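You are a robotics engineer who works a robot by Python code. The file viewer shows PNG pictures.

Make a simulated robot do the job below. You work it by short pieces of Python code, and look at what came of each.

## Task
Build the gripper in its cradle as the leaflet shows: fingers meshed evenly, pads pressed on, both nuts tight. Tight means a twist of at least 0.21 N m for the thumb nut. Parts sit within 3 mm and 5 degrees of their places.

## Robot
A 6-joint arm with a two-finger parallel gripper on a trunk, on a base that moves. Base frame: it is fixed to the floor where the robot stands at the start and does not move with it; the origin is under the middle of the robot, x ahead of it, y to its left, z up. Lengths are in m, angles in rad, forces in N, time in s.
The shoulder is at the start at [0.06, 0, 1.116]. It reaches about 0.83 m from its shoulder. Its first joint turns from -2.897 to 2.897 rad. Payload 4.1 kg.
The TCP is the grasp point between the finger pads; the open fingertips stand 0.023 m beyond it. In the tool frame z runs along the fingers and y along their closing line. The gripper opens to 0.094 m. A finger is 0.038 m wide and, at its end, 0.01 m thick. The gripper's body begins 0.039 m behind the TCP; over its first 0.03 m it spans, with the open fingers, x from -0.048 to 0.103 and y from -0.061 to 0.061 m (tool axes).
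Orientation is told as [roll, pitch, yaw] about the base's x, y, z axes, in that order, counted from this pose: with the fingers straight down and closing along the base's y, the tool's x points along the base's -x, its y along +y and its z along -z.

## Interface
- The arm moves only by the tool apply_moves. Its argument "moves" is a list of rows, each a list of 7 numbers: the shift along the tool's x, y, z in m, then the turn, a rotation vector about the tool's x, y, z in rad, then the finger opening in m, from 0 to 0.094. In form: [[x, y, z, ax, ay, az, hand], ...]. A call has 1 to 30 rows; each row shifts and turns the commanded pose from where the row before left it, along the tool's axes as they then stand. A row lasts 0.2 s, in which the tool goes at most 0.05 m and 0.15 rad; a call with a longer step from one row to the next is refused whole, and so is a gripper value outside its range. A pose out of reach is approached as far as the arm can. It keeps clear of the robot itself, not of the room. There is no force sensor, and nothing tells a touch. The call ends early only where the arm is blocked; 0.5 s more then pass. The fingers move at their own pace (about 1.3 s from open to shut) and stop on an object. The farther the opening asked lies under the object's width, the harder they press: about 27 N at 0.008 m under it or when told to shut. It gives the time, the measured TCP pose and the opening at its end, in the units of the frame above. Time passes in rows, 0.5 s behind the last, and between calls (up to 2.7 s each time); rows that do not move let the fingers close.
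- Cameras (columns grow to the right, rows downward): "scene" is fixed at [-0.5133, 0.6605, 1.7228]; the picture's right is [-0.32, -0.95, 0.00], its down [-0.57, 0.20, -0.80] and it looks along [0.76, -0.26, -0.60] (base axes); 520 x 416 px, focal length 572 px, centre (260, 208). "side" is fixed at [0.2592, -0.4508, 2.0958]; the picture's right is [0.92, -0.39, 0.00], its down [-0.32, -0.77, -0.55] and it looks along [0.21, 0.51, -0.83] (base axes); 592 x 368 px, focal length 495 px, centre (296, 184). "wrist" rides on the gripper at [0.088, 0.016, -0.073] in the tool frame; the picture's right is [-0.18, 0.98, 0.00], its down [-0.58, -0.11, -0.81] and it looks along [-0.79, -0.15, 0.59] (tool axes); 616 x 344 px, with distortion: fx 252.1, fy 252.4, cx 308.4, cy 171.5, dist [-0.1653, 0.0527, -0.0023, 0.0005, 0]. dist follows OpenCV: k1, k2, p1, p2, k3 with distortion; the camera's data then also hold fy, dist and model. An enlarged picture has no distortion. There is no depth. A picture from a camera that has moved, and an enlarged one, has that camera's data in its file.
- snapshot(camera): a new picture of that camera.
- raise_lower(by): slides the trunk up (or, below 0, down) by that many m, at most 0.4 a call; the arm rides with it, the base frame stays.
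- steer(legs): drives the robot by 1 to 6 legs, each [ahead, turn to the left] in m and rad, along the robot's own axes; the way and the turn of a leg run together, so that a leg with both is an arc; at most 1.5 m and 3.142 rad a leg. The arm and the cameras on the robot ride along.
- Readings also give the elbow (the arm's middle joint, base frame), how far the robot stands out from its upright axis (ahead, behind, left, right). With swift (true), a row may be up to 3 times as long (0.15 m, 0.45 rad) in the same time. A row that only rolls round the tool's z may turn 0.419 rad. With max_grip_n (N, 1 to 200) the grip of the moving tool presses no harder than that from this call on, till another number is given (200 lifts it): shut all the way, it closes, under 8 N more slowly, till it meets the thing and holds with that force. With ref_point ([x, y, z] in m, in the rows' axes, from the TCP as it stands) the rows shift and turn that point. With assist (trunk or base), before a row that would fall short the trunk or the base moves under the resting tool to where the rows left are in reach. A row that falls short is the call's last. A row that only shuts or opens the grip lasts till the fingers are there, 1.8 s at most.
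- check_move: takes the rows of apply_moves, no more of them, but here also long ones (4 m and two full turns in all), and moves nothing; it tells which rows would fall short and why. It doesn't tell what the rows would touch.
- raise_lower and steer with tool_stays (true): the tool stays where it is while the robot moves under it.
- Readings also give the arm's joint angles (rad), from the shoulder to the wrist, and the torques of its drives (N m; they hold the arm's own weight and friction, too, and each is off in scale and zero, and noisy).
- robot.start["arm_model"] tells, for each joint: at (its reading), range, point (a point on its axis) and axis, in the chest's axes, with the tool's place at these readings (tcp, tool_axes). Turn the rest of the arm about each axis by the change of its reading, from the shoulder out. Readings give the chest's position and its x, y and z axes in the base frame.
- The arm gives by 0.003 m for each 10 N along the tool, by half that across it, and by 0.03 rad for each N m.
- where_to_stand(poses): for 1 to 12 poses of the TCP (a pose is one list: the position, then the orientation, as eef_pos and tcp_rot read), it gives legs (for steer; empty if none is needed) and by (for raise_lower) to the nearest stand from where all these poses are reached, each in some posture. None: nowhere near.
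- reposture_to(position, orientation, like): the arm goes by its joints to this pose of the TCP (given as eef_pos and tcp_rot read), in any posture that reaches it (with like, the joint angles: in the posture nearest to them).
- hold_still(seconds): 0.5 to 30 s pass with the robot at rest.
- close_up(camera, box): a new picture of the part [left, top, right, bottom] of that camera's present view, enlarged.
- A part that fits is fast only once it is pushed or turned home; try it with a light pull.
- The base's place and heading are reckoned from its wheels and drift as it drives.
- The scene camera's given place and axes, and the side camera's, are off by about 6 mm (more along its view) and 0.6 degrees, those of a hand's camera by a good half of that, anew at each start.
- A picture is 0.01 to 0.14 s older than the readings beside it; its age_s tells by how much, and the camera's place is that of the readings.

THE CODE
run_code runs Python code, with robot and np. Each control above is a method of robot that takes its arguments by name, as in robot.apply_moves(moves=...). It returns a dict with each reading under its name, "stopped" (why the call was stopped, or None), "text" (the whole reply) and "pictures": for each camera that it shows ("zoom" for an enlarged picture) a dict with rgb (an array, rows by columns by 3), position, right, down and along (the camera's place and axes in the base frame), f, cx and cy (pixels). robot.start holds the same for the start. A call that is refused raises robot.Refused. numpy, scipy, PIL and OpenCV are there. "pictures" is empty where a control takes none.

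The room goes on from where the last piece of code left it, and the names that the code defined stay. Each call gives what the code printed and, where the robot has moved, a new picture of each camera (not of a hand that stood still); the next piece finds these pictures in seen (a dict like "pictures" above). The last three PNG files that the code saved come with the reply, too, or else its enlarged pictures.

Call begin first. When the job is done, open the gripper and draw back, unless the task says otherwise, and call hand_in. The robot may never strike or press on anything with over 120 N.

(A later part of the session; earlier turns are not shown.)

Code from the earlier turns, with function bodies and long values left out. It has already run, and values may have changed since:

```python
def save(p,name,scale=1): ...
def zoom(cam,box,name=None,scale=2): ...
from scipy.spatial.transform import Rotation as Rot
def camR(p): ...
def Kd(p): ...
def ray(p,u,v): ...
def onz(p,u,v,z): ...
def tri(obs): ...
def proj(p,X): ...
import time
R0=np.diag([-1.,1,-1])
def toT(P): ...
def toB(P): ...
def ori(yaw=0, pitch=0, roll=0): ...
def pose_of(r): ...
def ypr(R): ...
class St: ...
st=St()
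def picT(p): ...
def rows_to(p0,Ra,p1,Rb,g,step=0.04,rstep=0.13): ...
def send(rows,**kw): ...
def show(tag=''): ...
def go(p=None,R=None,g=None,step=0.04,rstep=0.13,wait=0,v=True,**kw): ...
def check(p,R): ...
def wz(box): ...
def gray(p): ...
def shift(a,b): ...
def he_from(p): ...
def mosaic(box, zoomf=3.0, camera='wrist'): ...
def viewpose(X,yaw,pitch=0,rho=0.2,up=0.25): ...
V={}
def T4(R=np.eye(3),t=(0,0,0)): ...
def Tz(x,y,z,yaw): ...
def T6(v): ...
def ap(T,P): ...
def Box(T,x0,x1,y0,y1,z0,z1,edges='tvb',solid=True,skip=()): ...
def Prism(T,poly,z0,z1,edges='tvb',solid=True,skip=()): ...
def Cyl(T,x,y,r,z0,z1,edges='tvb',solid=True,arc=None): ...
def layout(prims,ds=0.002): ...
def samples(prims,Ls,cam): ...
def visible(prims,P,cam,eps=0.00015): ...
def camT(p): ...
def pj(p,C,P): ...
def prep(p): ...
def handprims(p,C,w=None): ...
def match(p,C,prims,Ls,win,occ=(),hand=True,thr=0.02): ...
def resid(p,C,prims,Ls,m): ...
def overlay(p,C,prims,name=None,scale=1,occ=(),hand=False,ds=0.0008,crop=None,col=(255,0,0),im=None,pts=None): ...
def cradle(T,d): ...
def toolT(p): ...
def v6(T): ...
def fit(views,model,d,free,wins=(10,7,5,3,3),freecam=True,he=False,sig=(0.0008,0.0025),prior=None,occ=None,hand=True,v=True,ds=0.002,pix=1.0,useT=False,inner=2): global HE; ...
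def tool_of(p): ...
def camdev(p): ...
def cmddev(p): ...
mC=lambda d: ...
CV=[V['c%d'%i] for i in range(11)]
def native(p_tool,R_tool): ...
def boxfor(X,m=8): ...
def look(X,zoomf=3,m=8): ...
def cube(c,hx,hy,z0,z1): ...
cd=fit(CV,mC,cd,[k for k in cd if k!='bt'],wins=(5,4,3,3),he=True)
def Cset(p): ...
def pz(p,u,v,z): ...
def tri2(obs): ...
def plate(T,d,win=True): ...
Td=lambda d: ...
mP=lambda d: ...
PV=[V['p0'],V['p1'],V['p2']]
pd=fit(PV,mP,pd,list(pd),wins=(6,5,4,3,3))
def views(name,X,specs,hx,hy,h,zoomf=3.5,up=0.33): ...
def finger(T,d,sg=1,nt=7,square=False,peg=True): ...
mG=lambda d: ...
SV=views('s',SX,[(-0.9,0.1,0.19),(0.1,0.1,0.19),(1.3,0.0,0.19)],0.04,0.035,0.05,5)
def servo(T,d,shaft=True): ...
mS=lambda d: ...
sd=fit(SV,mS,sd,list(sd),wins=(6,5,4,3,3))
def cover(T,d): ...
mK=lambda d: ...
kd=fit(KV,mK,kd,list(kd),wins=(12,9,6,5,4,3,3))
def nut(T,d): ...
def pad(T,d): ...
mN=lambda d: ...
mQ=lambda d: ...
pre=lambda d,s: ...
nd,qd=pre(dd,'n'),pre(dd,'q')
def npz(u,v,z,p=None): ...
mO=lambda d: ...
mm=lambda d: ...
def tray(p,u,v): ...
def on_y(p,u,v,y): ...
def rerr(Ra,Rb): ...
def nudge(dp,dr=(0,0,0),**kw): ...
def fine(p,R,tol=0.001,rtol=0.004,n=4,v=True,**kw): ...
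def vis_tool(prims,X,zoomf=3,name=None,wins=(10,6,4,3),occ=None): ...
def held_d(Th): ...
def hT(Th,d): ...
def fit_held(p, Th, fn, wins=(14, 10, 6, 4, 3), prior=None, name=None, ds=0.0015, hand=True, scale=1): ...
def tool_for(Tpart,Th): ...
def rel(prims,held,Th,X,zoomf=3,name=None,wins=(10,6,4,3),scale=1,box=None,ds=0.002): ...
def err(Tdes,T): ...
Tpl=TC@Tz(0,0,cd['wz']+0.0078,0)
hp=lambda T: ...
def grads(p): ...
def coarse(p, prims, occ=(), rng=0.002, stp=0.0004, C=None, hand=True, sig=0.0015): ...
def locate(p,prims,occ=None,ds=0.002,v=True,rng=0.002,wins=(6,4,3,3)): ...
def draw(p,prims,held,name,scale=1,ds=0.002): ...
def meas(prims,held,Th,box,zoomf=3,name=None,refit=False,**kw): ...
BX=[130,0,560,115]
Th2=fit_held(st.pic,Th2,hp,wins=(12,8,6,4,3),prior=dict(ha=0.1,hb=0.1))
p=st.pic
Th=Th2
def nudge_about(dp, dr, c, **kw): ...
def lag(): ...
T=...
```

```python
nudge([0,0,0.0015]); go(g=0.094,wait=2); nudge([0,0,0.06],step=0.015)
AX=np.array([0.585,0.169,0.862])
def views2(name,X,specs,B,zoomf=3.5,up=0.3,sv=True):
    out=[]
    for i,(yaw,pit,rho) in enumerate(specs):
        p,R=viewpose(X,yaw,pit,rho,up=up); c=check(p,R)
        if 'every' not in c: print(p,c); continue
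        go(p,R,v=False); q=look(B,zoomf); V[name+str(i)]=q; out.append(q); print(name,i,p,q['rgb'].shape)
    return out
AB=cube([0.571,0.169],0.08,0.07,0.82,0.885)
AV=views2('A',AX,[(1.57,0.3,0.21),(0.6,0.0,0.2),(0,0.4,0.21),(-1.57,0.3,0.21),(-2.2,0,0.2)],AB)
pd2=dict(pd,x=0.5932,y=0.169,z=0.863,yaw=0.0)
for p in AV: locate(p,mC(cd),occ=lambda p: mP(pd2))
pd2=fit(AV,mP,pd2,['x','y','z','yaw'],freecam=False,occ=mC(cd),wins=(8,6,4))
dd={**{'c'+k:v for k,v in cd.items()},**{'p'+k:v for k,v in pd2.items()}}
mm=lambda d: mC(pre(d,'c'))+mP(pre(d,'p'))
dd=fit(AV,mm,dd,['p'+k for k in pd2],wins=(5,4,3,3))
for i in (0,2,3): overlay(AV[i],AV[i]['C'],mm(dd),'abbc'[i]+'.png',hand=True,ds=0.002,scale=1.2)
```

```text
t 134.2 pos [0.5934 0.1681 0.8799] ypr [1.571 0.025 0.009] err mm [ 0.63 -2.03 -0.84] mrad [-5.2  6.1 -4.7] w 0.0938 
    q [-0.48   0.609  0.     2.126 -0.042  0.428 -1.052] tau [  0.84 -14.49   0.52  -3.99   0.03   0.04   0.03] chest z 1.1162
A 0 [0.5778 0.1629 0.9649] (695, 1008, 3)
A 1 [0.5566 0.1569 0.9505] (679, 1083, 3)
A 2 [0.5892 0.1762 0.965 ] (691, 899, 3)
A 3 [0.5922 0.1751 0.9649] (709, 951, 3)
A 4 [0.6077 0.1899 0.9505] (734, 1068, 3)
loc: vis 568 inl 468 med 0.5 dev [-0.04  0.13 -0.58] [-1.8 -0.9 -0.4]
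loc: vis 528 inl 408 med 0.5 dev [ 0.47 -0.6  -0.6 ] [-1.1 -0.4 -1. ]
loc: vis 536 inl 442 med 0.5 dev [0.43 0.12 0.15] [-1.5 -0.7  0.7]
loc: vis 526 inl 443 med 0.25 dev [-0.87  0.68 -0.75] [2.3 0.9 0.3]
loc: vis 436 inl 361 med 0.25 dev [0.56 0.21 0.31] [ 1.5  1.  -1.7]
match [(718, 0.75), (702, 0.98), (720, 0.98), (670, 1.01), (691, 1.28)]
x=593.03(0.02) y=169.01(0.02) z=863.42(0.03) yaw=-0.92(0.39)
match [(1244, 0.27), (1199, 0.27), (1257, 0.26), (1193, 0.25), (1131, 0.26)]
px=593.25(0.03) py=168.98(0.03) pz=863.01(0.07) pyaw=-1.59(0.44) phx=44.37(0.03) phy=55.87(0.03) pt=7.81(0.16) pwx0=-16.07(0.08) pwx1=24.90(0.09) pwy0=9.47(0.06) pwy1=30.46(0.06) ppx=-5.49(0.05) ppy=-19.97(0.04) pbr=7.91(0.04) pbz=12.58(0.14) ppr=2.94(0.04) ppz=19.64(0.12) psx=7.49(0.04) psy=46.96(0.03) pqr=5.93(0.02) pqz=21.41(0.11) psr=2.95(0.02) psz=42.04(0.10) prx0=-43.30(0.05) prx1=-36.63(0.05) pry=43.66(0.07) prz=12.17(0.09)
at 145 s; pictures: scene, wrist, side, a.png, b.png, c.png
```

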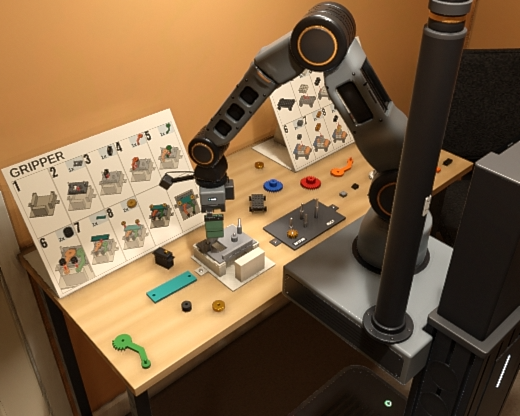

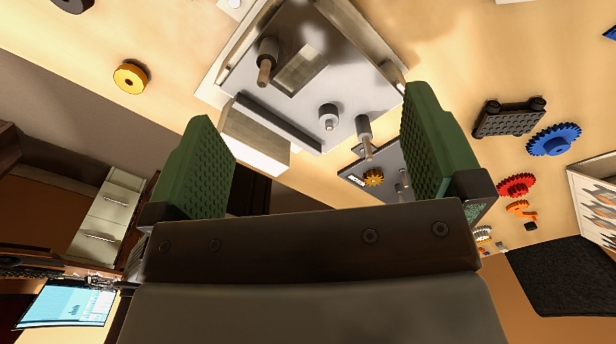

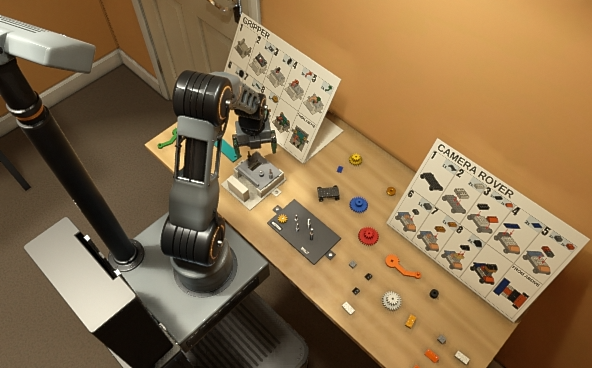

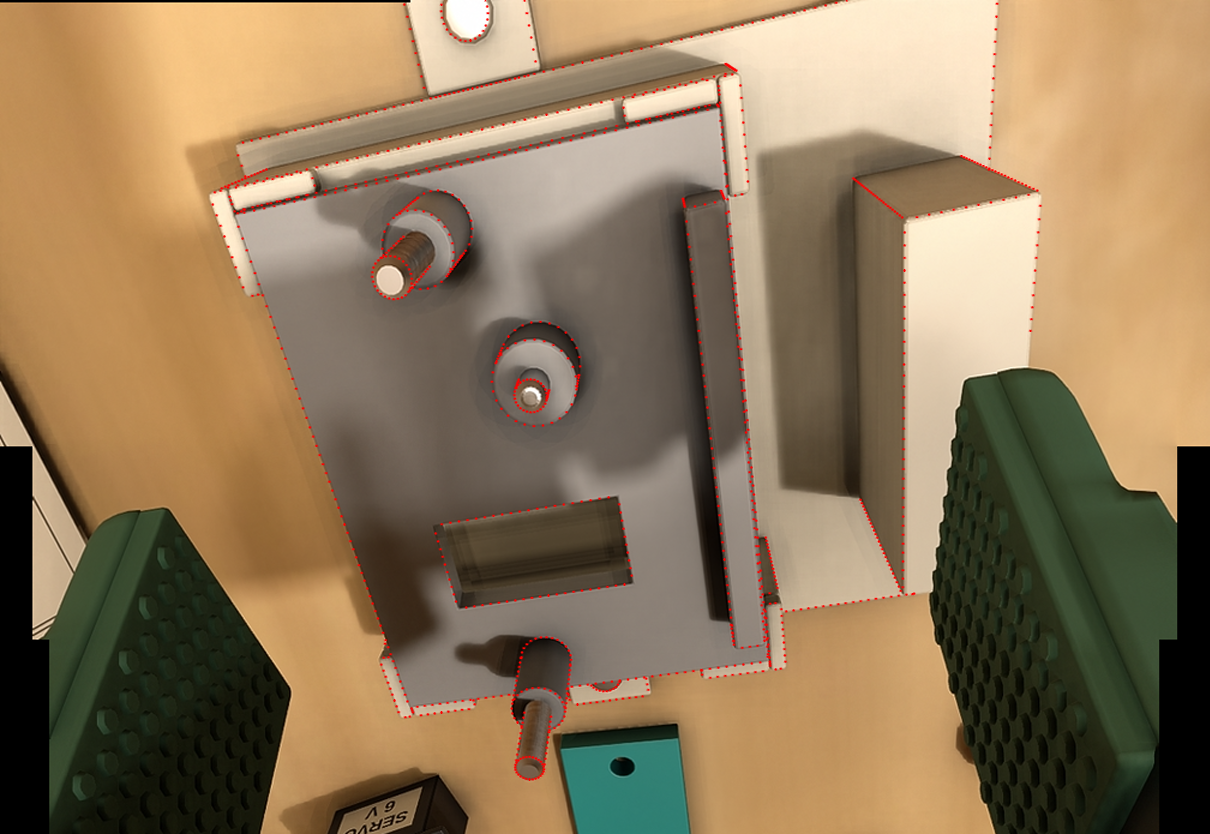

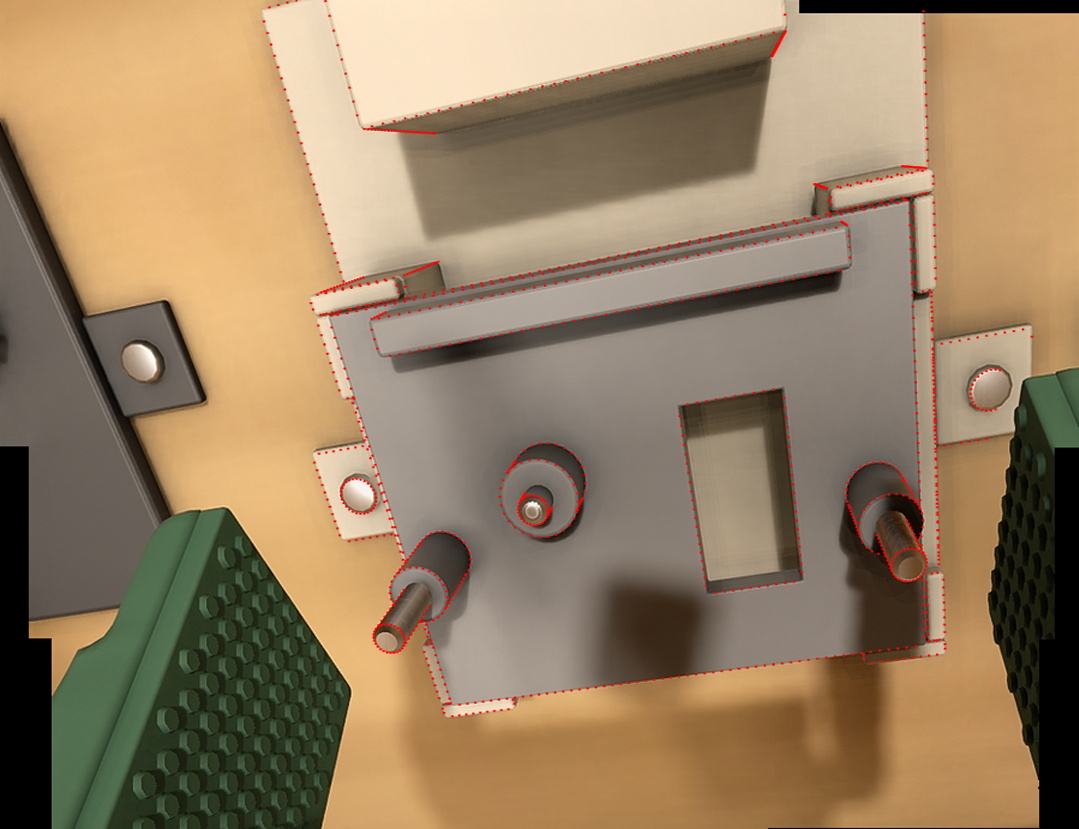

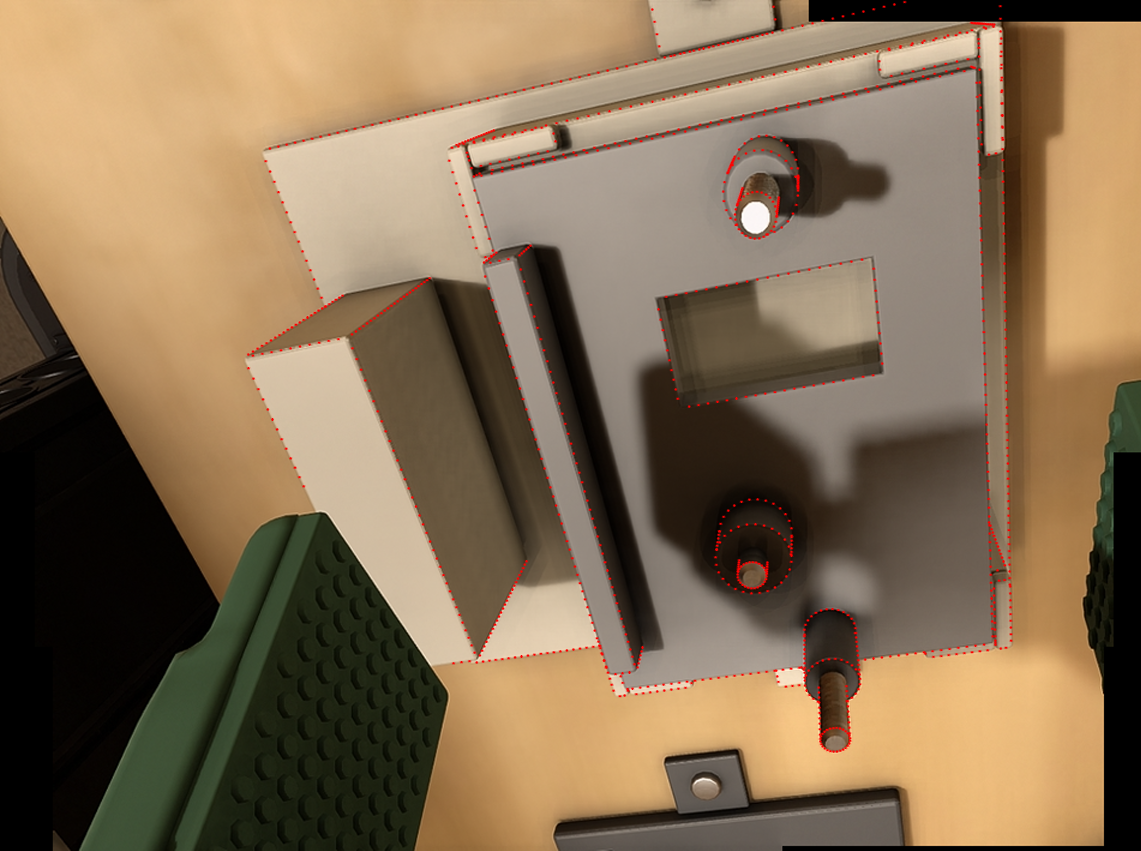

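```python
pdT=dict(pd); pd=pre(dd,'p')
dd={**{'c'+k:v for k,v in cd.items()},**{'p'+k:v for k,v in pd.items()},**{'t'+k:pdT[k] for k in ('x','y','z','yaw')}}
for p in CV: p['kind']='c'
for p in AV: p['kind']='a'
for p in PV: p['kind']='p'
def mall(d,T,p):
    if p['kind']=='c': return mC(pre(d,'c'))
    if p['kind']=='a': return mC(pre(d,'c'))+mP(pre(d,'p'))
    return plate(Td(pre(d,'t')),pre(d,'p'))
t=time.time()
fr=['c'+k for k in cd if k!='bt']+['p'+k for k in pd]+['tx','ty','tz','tyaw']
dd=fit(PV,mall,dd,['tx','ty','tz','tyaw'],useT=True,wins=(8,5,4))
dd=fit(CV+AV+PV,mall,dd,fr,useT=True,he=True,wins=(4,3,3),sig=(0.0005,0.0015))
print(time.time()-t)
for p in AV+PV: print(*camdev(p))
```

```text
match [(706, 0.28), (772, 0.25), (776, 0.24)]
tx=663.77(0.47) ty=459.33(0.47) tz=826.82(0.47) tyaw=51.82(1.53)
match [(613, 0.48), (880, 0.38), (708, 0.25), (789, 0.25), (689, 0.28), (759, 0.49), (801, 0.26), (715, 0.26), (748, 0.49), (659, 0.48), (706, 0.5), (624, 0.25), (753, 0.26), (645, 0.49), (915, 0.25), (615, 0.25), (692, 0.26), (830, 0.25), (1244, 0.27), (1200, 0.27), (1257, 0.26), (1192, 0.25), (1129, 0.26), (706, 0.26), (772, 0.25), (775, 0.25)]
cbx0=-100.30(0.16) cbx1=54.53(0.09) cby=65.84(0.10) ckx0=-94.21(0.15) ckx1=-72.68(0.12) cky=35.76(0.06) ckz=54.77(0.11) cwx=48.75(0.08) cwyi=42.16(0.07) cwyo=60.33(0.10) cwz=34.26(0.08) clz=39.27(0.08) clt=3.61(0.02) cll=16.42(0.06) ctx=11.69(0.05) cty=87.60(0.14) csy=78.17(0.13) csr=4.57(0.03) csz=5.21(0.10) cx=593.50(0.13) cy=169.41(0.12) cz=820.66(0.53) cyaw=-0.55(1.38) px=593.18(0.13) py=168.93(0.12) pz=863.47(0.52) pyaw=-1.35(1.44) phx=44.39(0.07) phy=55.88(0.09) pt=7.74(0.11) pwx0=-16.07(0.07) pwx1=24.95(0.08) pwy0=9.47(0.05) pwy1=30.47(0.07) ppx=-5.46(0.04) ppy=-20.00(0.05) pbr=7.92(0.03) pbz=12.54(0.11) ppr=2.94(0.03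) ppz=19.62(0.10) psx=7.52(0.03) psy=46.99(0.08) pqr=5.94(0.02) pqz=21.34(0.09) psr=2.94(0.02) psz=42.05(0.10) prx0=-43.33(0.08) prx1=-36.64(0.07) pry=43.66(0.09) prz=12.07(0.08) tx=663.68(0.32) ty=459.28(0.31) tz=827.18(0.60) tyaw=51.77(1.72)
HE [ 0.0884  0.0177 -0.0728] [ 0.0004 -0.0073  0.0032] [0.0002 0.0004 0.0005 0.0005 0.001  0.0011]
40.04037594795227
[-0.04  0.05 -0.43] [-0.8  0.  -0.1]
[ 0.5  -0.58 -0.46] [-0.1 -0.4 -1. ]
[0.44 0.16 0.12] [-1.4 -0.5  1.2]
[-0.84  0.63 -0.56] [ 1.3  0.5 -0.3]
[0.36 0.13 0.41] [ 0.1  0.5 -0.8]
[ 0.24  0.21 -0.05] [-0.3  0.3  0.4]
[-0.36 -0.75  0.52] [ 0.2 -0.4 -0.5]
[ 0.12  0.54 -0.48] [ 0.6 -0.2  0.4]
at 145 s; pictures: none, as the robot has not moved
```

```python
cd=pre(dd,'c'); pd=pre(dd,'p'); TC=Td(cd); TP=Td(pd)
WB=cube([0.58,0.25],0.12,0.135,0.82,0.86)
WV=[]
for i,(X,yaw,pit,rho) in enumerate([([0.59,0.27,0.83],-1.5,0.45,0.28),([0.59,0.26,0.83],0.0,0.35,0.28),([0.59,0.27,0.83],1.5,0.45,0.29),([0.58,0.27,0.83],0.0,0.0,0.26)]):
    p_,R_=viewpose(X,yaw,pit,rho,up=0.3); go(p_,R_,v=False)
    q=look(WB,3.5); WV.append(q); print(p_,q['rgb'].shape)
    locate(q,mC(cd)+mP(pd))
dd={}
for s,d in (('c',cd),('p',pd),('s',sd),('k',kd),('n',nd),('q',qd)): dd.update({s+k:v for k,v in d.items()})
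loose=lambda d: mS(pre(d,'s'))+mK(pre(d,'k'))+mN(pre(d,'n'))+mQ(pre(d,'q'))
dd=fit(WV,loose,dd,[s+k for s in 'sknq' for k in 'xyz'],freecam=False,wins=(7,5,4),occ=mC(cd)+mP(pd))
mm=lambda d: mC(pre(d,'c'))+mP(pre(d,'p'))+loose(d)
dd=fit(WV,mm,dd,['s'+k for k in sd]+['k'+k for k in kd]+['n'+k for k in nd]+['q'+k for k in qd if k!='yaw'],wins=(4,3,3))
for i in (0,1,2): overlay(WV[i],WV[i]['C'],mm(dd),'abc'[i]+'.png',hand=True,ds=0.002,scale=1.0)
```

```text
[0.6046 0.2749 1.001 ] (842, 1084, 3)
loc: vis 793 inl 690 med 0.25 dev [-0.12 -0.56 -0.24] [-1.1 -0.7  0.4]
[0.5691 0.275  0.9997] (740, 1235, 3)
loc: vis 1131 inl 1025 med 0.25 dev [-0.01 -0.79  0.19] [ 2.3  1.2 -0.1]
[0.5736 0.2655 1.0107] (774, 1137, 3)
loc: vis 704 inl 606 med 0.5 dev [ 0.26 -0.42  0.32] [ 1.6 -0.5  0.1]
[0.5141 0.2827 0.9663] (704, 1458, 3)
loc: vis 1010 inl 884 med 0.5 dev [ 0.1  -0.24  0.72] [-2.   0.2  1.6]
match [(593, 0.73), (532, 0.5), (567, 0.68), (510, 0.45)]
sx=670.29(0.08) sy=294.17(0.04) sz=849.96(0.15) kx=595.17(0.04) ky=325.99(0.06) kz=827.39(0.10) nx=476.01(0.12) ny=289.92(0.12) nz=832.88(0.26) qx=521.94(0.05) qy=340.51(0.05) qz=833.85(0.15)
match [(1388, 0.26), (1668, 0.25), (1273, 0.26), (1524, 0.26)]
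sx=670.36(0.12) sy=294.11(0.06) sz=849.75(0.28) syaw=256.70(2.39) shx=19.53(0.11) shy=9.92(0.04) sfx=27.04(0.10) sft=2.22(0.37) szb=-29.88(0.38) szt=9.43(0.28) ssx=-10.07(0.18) ssh=3.51(0.08) ssz=16.84(0.42) ssa=1.65(30.87) kx=595.24(0.12) ky=326.44(0.10) kz=827.30(0.17) kyaw=-36.04(1.01) khx=17.92(0.04) khy=55.97(0.10) kt=7.32(0.19) ksy=47.04(0.11) khr=3.70(0.06) kox=-0.02(0.10) nx=476.18(0.17) ny=290.07(0.14) nz=833.20(0.35) nyaw=242.53(35.81) nR=13.44(0.12) nt=10.24(0.67) nhr=3.62(0.14) qx=522.00(0.08) qy=340.53(0.07) qz=833.89(0.22) qR=10.85(0.05) qt=14.27(0.40) qhr=3.29(0.05)
at 156 s; pictures: scene, wrist, side, a.png, b.png, c.png
```

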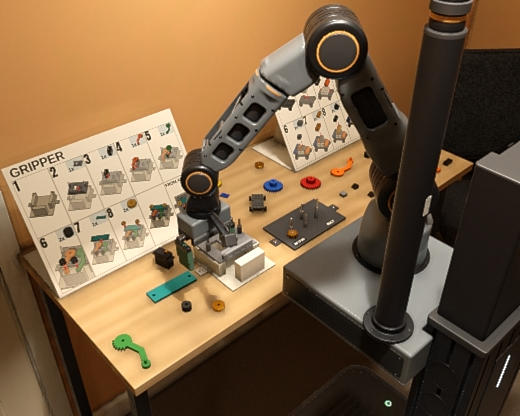

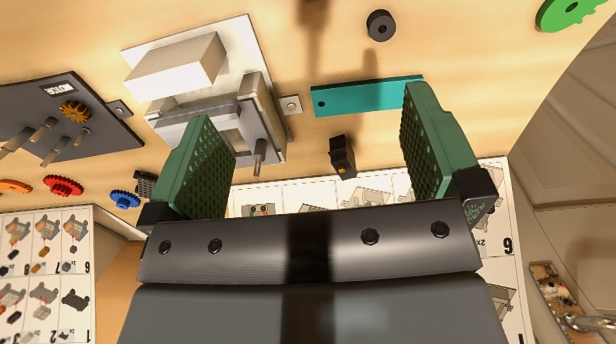

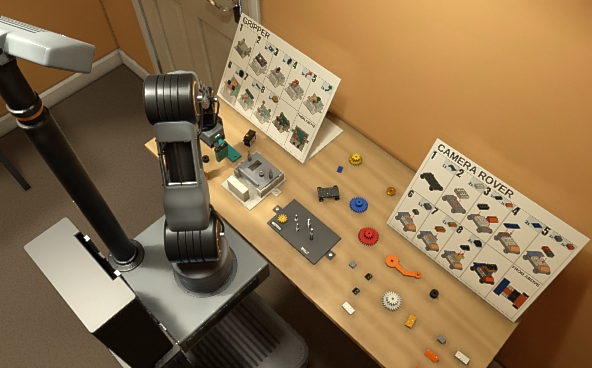

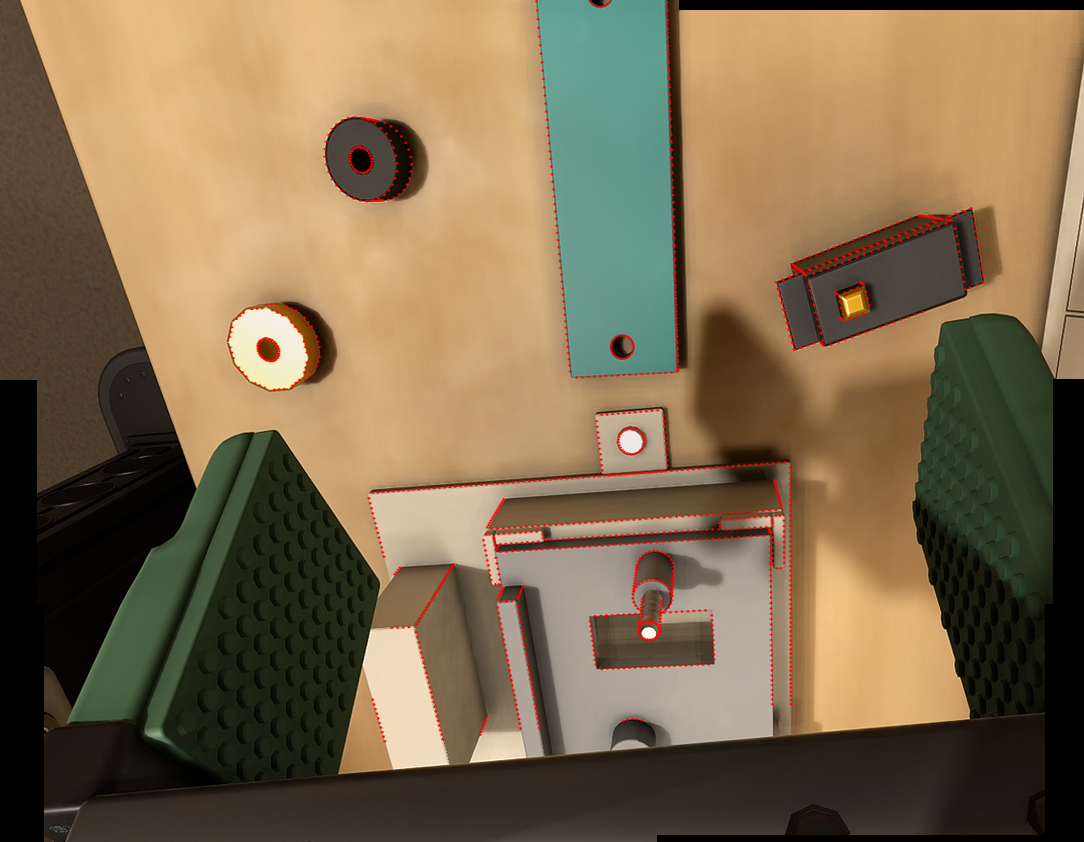

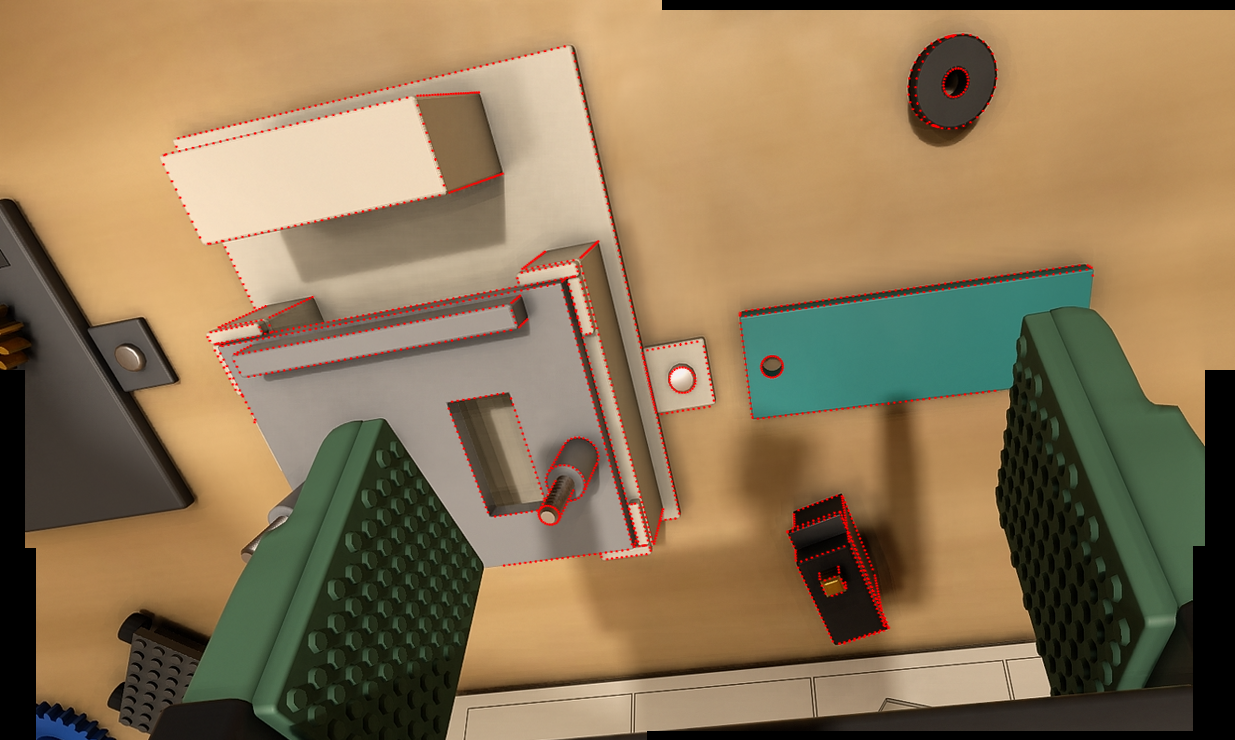

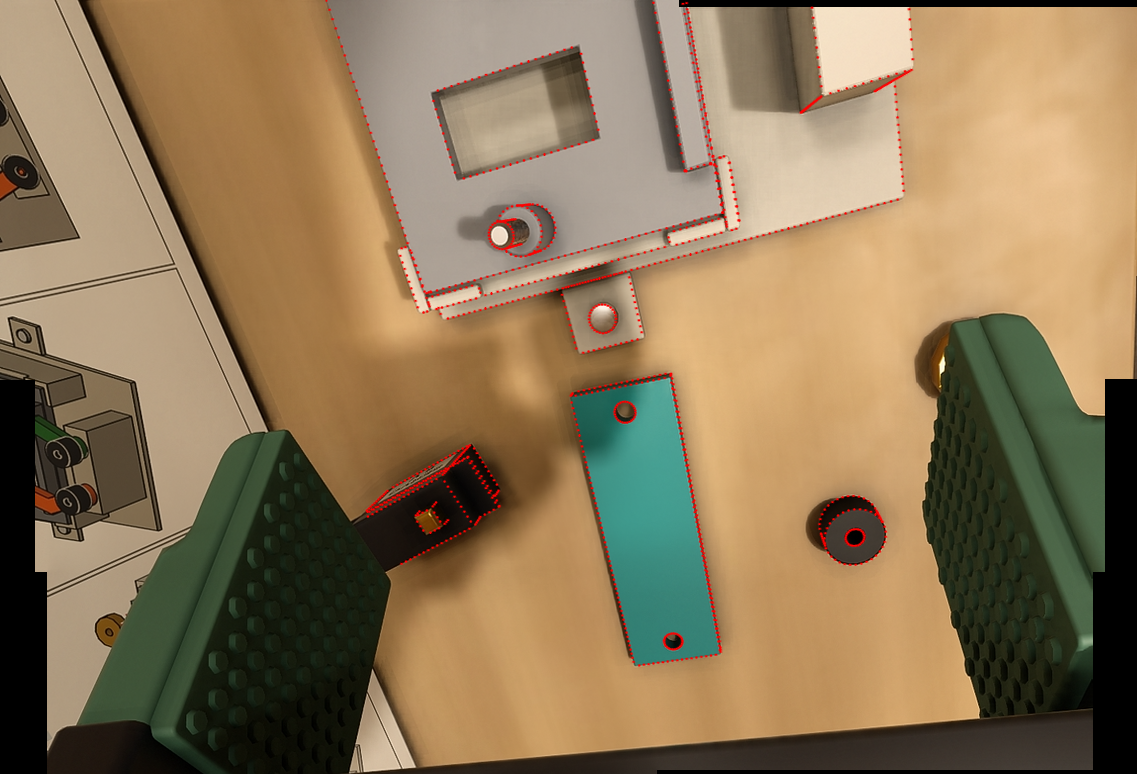

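```python
s2_,kd,nd,qd=[pre(dd,s) for s in 'sknq']
sd.update(x=s2_['x'],y=s2_['y'],yaw=0.255,hy=0.00985,fx=0.027,sa=0.0,sx=-0.01)
ZT=0.8195
def approach(pd_,Rd,prims,B,hover,zoomf=3,name=None,g=None,tolxy=0.0008,steps=None):
    # visual approach of the TCP to pose pd_,Rd relative to the model prims
    pd_=np.array(pd_,float)
    fine(pd_+[0,0,hover],Rd,g=g,step=0.025,n=2,v=False)
    for h in (steps or (hover,0.0,0.0)):
        p=look(B,zoomf); T=locate(p,prims,rng=0.003); e,er=err(T4(Rd,pd_+[0,0,h]),T)
        if np.abs(e).max()<tolxy and np.abs(er).max()<0.008: continue
        nudge(e,er*0.5*(np.abs(er)>0.004),step=0.008)
    p=look(B,zoomf); T=locate(p,prims); err(T4(Rd,pd_),T); st.pic=p
    if name: draw(p,prims,[],name)
    return T
Rs=ori(np.pi/2+sd['yaw'])
go([0.65,0.29,0.95],Rs,g=0.052,v=False)
T=approach([sd['x'],sd['y'],0.8742],Rs,mS(sd),cube([sd['x'],sd['y']],0.032,0.02,0.82,0.868),0.025,name='a.png'); show()
```

```text
loc: vis 215 inl 187 med 0.5 dev [ 0.03 -0.81  0.1 ] [0.3 0.1 0.2]
to go mm [ 0.23  0.04 -0.07] mrad [-2.1  7.   4.2]
loc: vis 215 inl 185 med 0.5 dev [ 0.03 -0.81  0.11] [0.3 0.1 0.2]
to go mm [  0.23   0.04 -25.08] mrad [-2.1  7.   4.2]
loc: vis 192 inl 158 med 0.5 dev [ 0.68 -1.41 -0.08] [0.  0.2 0.2]
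to go mm [ 0.7   0.37 -0.95] mrad [-6.4  1.   3. ]
loc: vis 183 inl 149 med 0.5 dev [ 0.02 -0.54 -0.65] [1.  0.  0.4]
to go mm [-1.2  0.   0.3] mrad [-0.3 -6.6 -6.3]
 t 163.5 pos [0.6719 0.294  0.8756] ypr [ 1.831 -0.001  0.007] err mm [ 2.39 -2.44  0.65] mrad [-1.7  7.8 -0.8] w 0.0516 
    q [-0.623  0.874  0.     1.58   0.005  0.693 -1.211] tau [  1.07 -18.42   0.4   -5.56  -0.12   0.17   0.07] chest z 1.1162
at 164 s; pictures: scene, wrist, side, a.png
```

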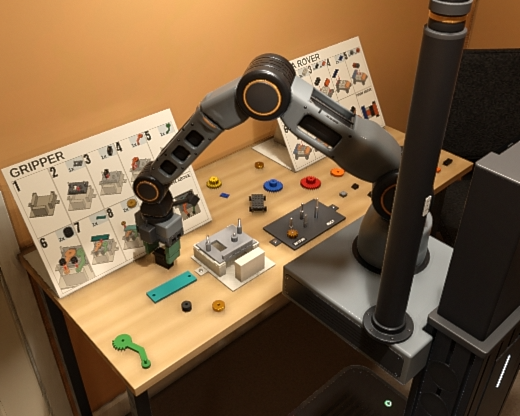

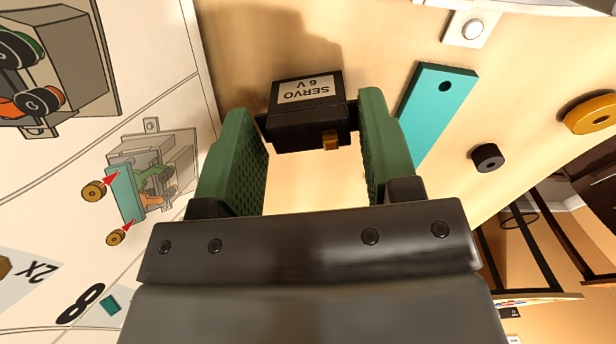

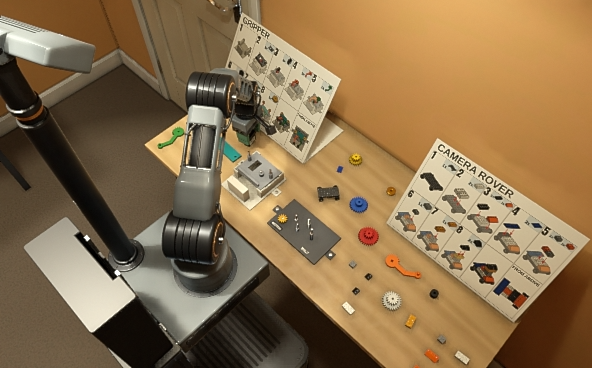

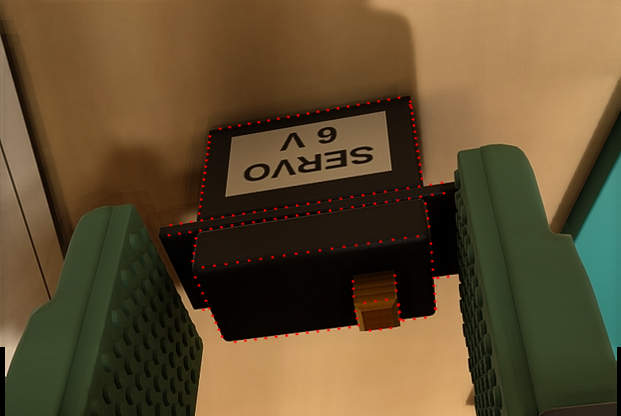

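```python
nudge([-0.0008,0,0]); T=locate(look(cube([sd['x'],sd['y']],0.032,0.02,0.82,0.868),3),mS(sd)); Tpre=T
go(g=0.03); go(wait=2)
hs=lambda T: servo(T,sd)
Th=np.linalg.inv(T)@Td(sd); print(Th[:3,3]); Th[1,3]=0
p=mosaic([250,55,370,160],5); Th=fit_held(p,Th,hs,wins=(10,6,4,3),prior=dict(hx=0.001,hy=0.001,hz=0.0005),ds=0.001)
nudge([0,0,0.005]); nudge([-0.005,0,0.075],step=0.02)
p=mosaic([250,55,370,160],5); Th=fit_held(p,Th,hs,wins=(10,6,4,3),prior=dict(hx=0.001,hy=0.001,hz=0.0005),name='a.png',ds=0.001,scale=1.5); show()
```

```text
loc: vis 186 inl 147 med 0.5 dev [ 0.64 -0.97 -0.56] [ 0.4 -0.1  0.3]
 t 164.9 pos [0.6695 0.2939 0.8742] ypr [ 1.831 -0.002  0.007] err mm [ 0.73 -2.58 -0.75] mrad [-0.7  8.  -0.8] w 0.039 
    q [-0.625  0.873  0.     1.585  0.005  0.689 -1.211] tau [  0.75 -18.65   0.17  -5.4   -0.09   0.09   0.06] chest z 1.1162
 t 165.6 pos [0.6695 0.2939 0.8742] ypr [ 1.831 -0.002  0.007] err mm [ 0.73 -2.58 -0.75] mrad [-0.7  8.  -0.8] w 0.039 
    q [-0.625  0.873  0.     1.585  0.005  0.689 -1.211] tau [  0.7  -18.54   0.45  -5.39  -0.11   0.06   0.07] chest z 1.1162
[ 0.     -0.0005  0.0238]
match [(270, 0.51)]
hx=0.19(0.03) hy=0.22(0.13) hz=-0.54(0.16) ha=-27.79(1.93) hb=3.61(1.77) hc=0.10(2.71)
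in hand [-0.1992 -0.1978 24.3314] ypr [-1.5763 -0.0021 -0.0302]
match [(270, 0.66)]
hx=0.24(0.04) hy=0.34(0.14) hz=-0.33(0.16) ha=17.24(2.06) hb=-13.21(1.80) hc=-4.25(2.85)
in hand [-0.5304 -0.4381 24.6698] ypr [-1.5803 -0.0154 -0.0129]
 t 168.1 pos [0.6634 0.2952 0.956 ] ypr [ 1.831 -0.001  0.007] err mm [-0.34 -1.26  1.05] mrad [-1.7  7.8 -0.8] w 0.039 
    q [-0.634  0.688  0.     1.63   0.003  0.829 -1.201] tau [  1.18 -18.3    0.4   -6.4   -0.1    0.15   0.08] chest z 1.1162
at 168 s; pictures: scene, wrist, side, a.png
```

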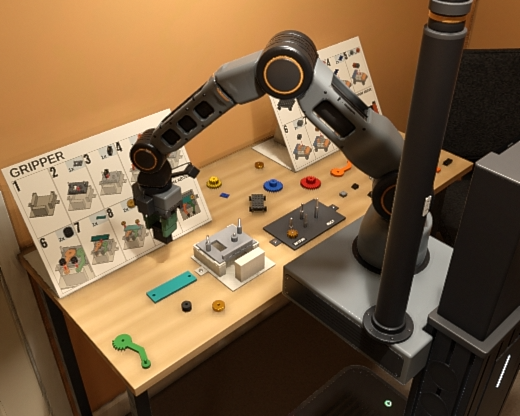

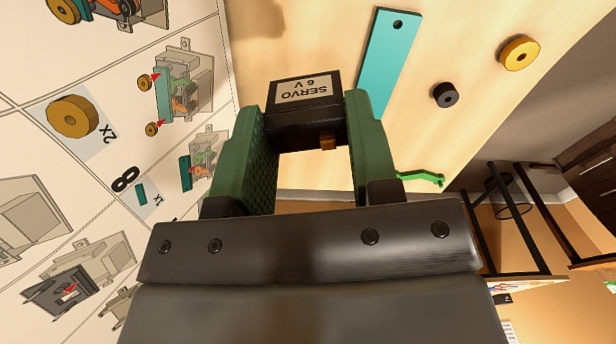

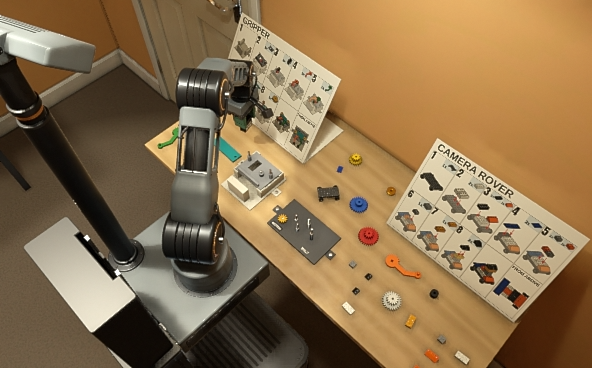

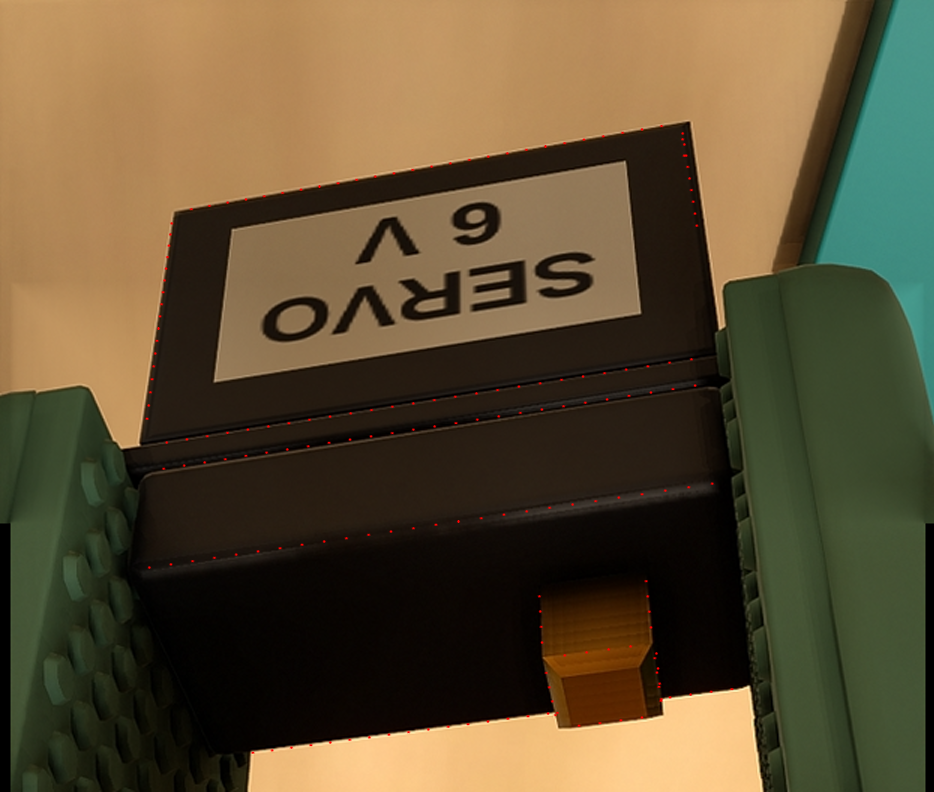

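```python
def servo(T,d,shaft=True):
    P=[Box(T,-d['hx'],d['hx'],-d['hy'],d['hy'],d['zb'],-d['ft'],'vb'),Box(T,-d['fx'],d['fx'],-d['fy'],d['fy'],-d['ft'],0),Box(T,-d['ux'],d['ux'],-d['uy'],d['uy'],0,d['zt'],'t')]
    if shaft: P.append(Box(T@Tz(d['sx'],0,0,d['sa']),-d['sh'],d['sh'],-d['sh'],d['sh'],d['zt'],d['sz'],'tv'))
    # label on the -y side
    P.append(Box(T@T4(Rot.from_euler('x',np.pi/2).as_matrix(),(0,-d['hy']-0.0002,0)),-d['lx'],d['lx'],d['l0'],d['l1'],-0.0001,0,'t',solid=False))
    return P
sd.update(fy=0.0099,ux=0.0195,uy=0.0095,lx=0.015,l0=-0.0245,l1=-0.0085)
sdd=dict(sd,x=0.6698,y=0.29445)
sdd=fit(SV,mS,sdd,['lx','l0','l1'],wins=(14,10,6))
sdd=fit(SV,mS,sdd,[k for k in sd if k!='sa'],wins=(5,4,3,3),ds=0.001,prior=dict(z=(0.8497,0.0002)))
overlay(SV[2],SV[2]['C'],mS(sdd),'b.png',hand=True,ds=0.001,scale=2,crop=(250,180,720,660))
sd=dict(sdd,x=sd['x'],y=sd['y'])
Th=np.linalg.inv(Tpre)@Td(sd); print(Rot.from_matrix(R0@Th[:3,:3]).as_euler('xyz')[::-1])
Th=T4(R0@Rot.from_euler('z',-np.pi/2).as_matrix(),(Th[0,3],0,Th[2,3]))
Th=fit_held(p,Th,hs,wins=(10,6,4,3),prior=dict(hx=0.0005,hy=0.0005,hz=0.0003,ha=0.005,hb=0.003,hc=0.003),name='a.png',ds=0.001,scale=1.5)
```

```text
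match [(207, 0.54), (224, 1.21), (268, 0.66)]
lx=14.93(0.13) l0=-26.41(0.25) l1=-8.17(0.20)
match [(419, 0.24), (455, 0.71), (546, 0.39)]
x=669.88(0.50) y=294.26(0.47) z=849.71(0.20) yaw=254.53(1.77) hx=20.00(0.07) hy=10.07(0.06) fx=26.95(0.08) ft=2.70(0.09) zb=-29.37(0.18) zt=9.52(0.08) sx=-9.98(0.06) sh=3.53(0.03) sz=16.47(0.12) fy=9.74(0.04) ux=19.95(0.07) uy=9.70(0.04) lx=15.03(0.10) l0=-25.65(0.23) l1=-7.40(0.18)
[-1.5768 -0.0057 -0.0024]
match [(365, 0.48)]
hx=0.17(0.03) hy=-0.29(0.10) hz=0.02(0.12) ha=-4.48(1.70) hb=-3.73(1.32) hc=-1.57(1.86)
in hand [ 0.3081 -0.1657 23.8201] ypr [-1.5724 -0.0037 -0.0045]
at 168 s; pictures: b.png, a.png
```

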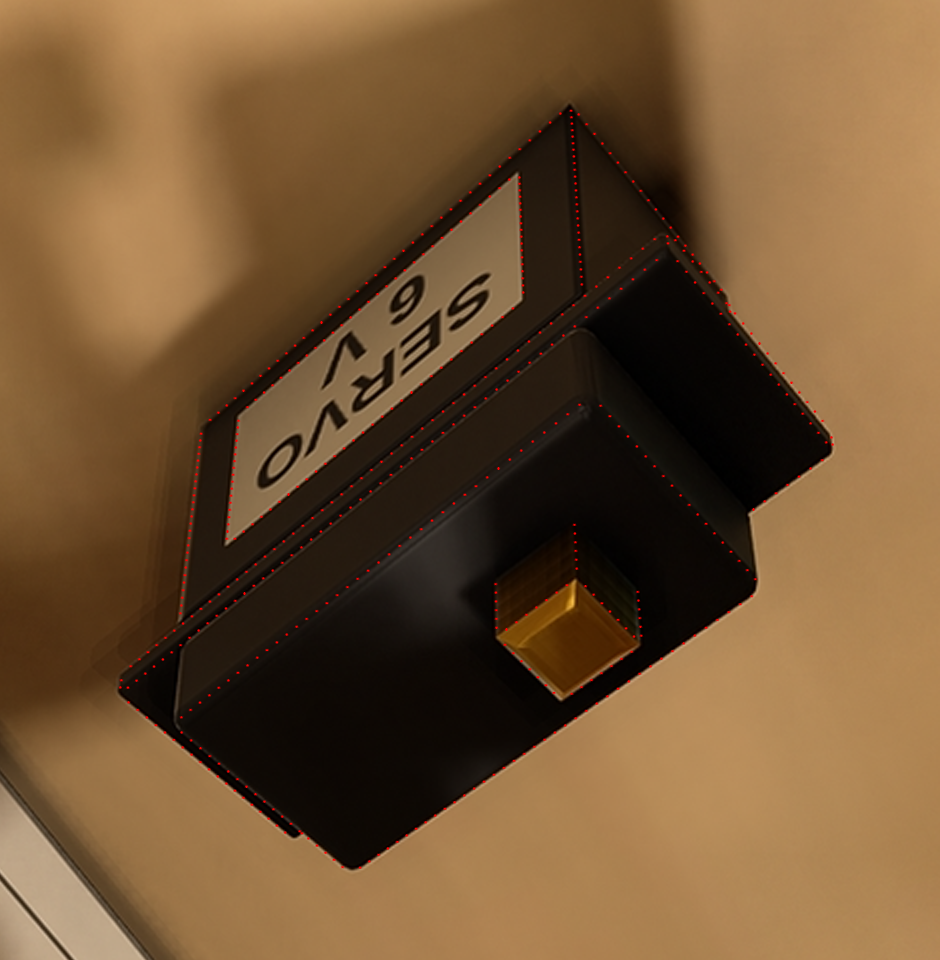

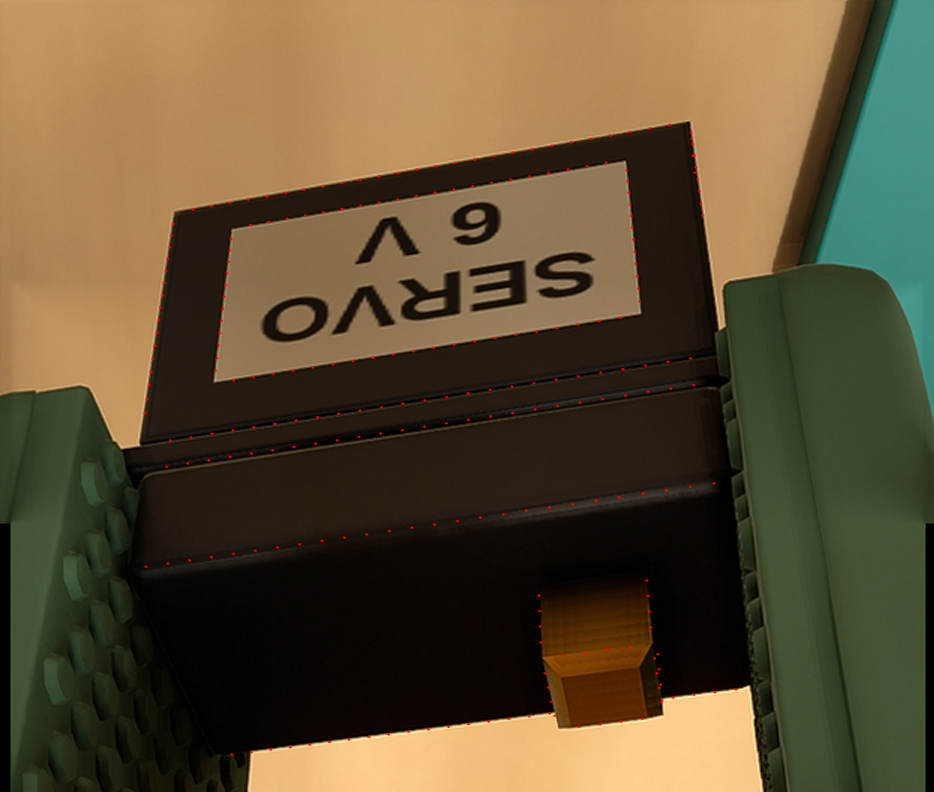

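```python
class Job: pass
J=Job()
def setjob(Tdes,prims,held,Th,box,zoomf=4):
    J.Tdes,J.prims,J.held,J.Th,J.box,J.zoomf=Tdes,prims,held,Th,box,zoomf; J.pt=np.zeros(3); J.hand=True
def M(name=None,refit=None,scale=1):
    p=mosaic(J.box,J.zoomf); st.pic=p
    if refit is not None: J.Th=fit_held(p,J.Th,J.held,wins=(8,5,4,3),prior=refit,ds=0.001)
    Tt=locate(p,J.prims,occ=lambda p: J.held(tool_of(p)@J.Th),v=False); T=Tt@J.Th
    m=match(p,p['C'],J.prims,layout(J.prims,0.002),3,occ=J.held(T)); r=resid(p,p['C'],J.prims,layout(J.prims,0.002),m)/m['w']
    J.T=T; J.e=ap(J.Tdes,J.pt)-ap(T,J.pt); J.er=rerr(J.Tdes[:3,:3],T[:3,:3]); J.lag=Tt[:3,3]-st.p; J.Tt=Tt
    print('togo',np.round(J.e*1e3,2),'mrad',np.round(J.er*1e3,0),'lag',np.round(J.lag*1e3,1),'inl %d/%d'%((abs(r)<1.2).sum(),m['nvis']),'dev',camdev(p)[0],'tau',st.r['joint torques'][1],st.r['joint torques'][3],'w',st.r['gripper_width'])
    if name: draw(p,J.prims,J.held(T),name,scale=scale,ds=0.0015)
    return J.e
def align(h,tol=0.0003,n=8,ztol=0.0008,rt=0.012,gain=0.8):
    for k in range(n):
        e=J.e+[0,0,h]
        rot=np.abs(J.er).max()>rt
        if np.abs(e[:2]).max()<tol and abs(e[2])<ztol and not rot: return True
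        dp=e*[gain,gain,0.9]
        if abs(e[2])<ztol*0.6: dp[2]=0
        nudge_about(dp,J.er*0.6*(np.abs(J.er)>rt*0.7) if rot else np.zeros(3),ap(J.T,J.pt)-J.Tt[:3,3],step=0.008); M()
    return False
def descend(hend,stp=0.0015,maxlag=0.0025,corr=0.0,n=30):
    l0=J.lag[2]
    for k in range(n):
        left=-J.e[2]-hend
        if left<0.0003: return True
        nudge([J.e[0]*corr,J.e[1]*corr,-min(stp,left+0.0003)]); M()
        if J.lag[2]-l0>maxlag: print('resisted'); return False
Tsv=TP@Tz(0.00445,0.01997,0.003,0)
setjob(Tsv,mC(cd)+mP(pd),hs,Th,[190,0,440,170],3.5)
p_,R_=tool_for(Tz(0,0,0.034,0)@Tsv,Th)
go([0.66,0.295,0.985],v=False); go([p_[0],p_[1],0.985],R_,v=False,step=0.025); fine(p_+[0,0,0.005],R_,step=0.015,n=2)
J.pt=np.array([0,0,-0.0295]); M(); align(0.029); M('a.png')
```

```text
fine 1 left [-0.01 -0.78 -1.51] [-3.5  3.7  0. ] cmd-off [-0.   1.5  1.9]
togo [  0.    -1.09 -39.01] mrad [-2.  4. -2.] lag [-0.2 -0.5 -1.8] inl 258/291 dev [ 0.48 -0.11 -0.51] tau -13.99 -4.89 w 0.039
togo [ -0.7   -0.48 -29.32] mrad [-2.  4. -2.] lag [ 0.5 -0.2 -2.5] inl 242/266 dev [-0.02  0.1  -0.76] tau -14.78 -4.39 w 0.039
togo [ -0.74   0.84 -30.1 ] mrad [-3.  4. -2.] lag [ 1.1 -1.2 -1.7] inl 242/271 dev [ 0.18 -0.23 -1.15] tau -14.44 -4.55 w 0.039
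togo [  0.21  -0.37 -29.76] mrad [-2.  4. -2.] lag [ 0.8 -0.6 -1.1] inl 240/271 dev [-0.01 -0.9  -0.64] tau -14.07 -4.12 w 0.039
togo [  0.29   0.91 -29.33] mrad [-3.  3. -2.] lag [ 0.5 -1.6 -0.8] inl 242/272 dev [-0.2  -1.13 -0.33] tau -13.96 -4.93 w 0.039
togo [ -0.35  -0.68 -29.05] mrad [-2.  3. -2.] lag [ 0.9 -0.7 -1.1] inl 231/264 dev [ 0.19 -0.2  -0.47] tau -14.03 -4.78 w 0.039
togo [  0.09  -0.44 -28.64] mrad [-2.  4. -2.] lag [ 0.8 -0.4 -1.5] inl 236/265 dev [ 0.19 -0.17 -0.49] tau -14.1 -4.93 w 0.039
togo [  0.1   -0.66 -28.56] mrad [-2.  4. -2.] lag [ 0.7  0.1 -1.6] inl 235/265 dev [ 0.23 -0.08 -0.56] tau -14.48 -4.64 w 0.039
togo [ -0.05   0.76 -29.32] mrad [-3.  4. -2.] lag [ 0.8 -0.8 -0.9] inl 240/269 dev [-0.15  0.22 -0.6 ] tau -14.44 -4.82 w 0.039
togo [ -0.05   0.76 -29.32] mrad [-3.  4. -2.] lag [ 0.8 -0.8 -0.9] inl 241/269 dev [-0.15  0.22 -0.6 ] tau -14.44 -4.82 w 0.039
at 177 s; pictures: scene, wrist, side, a.png
```

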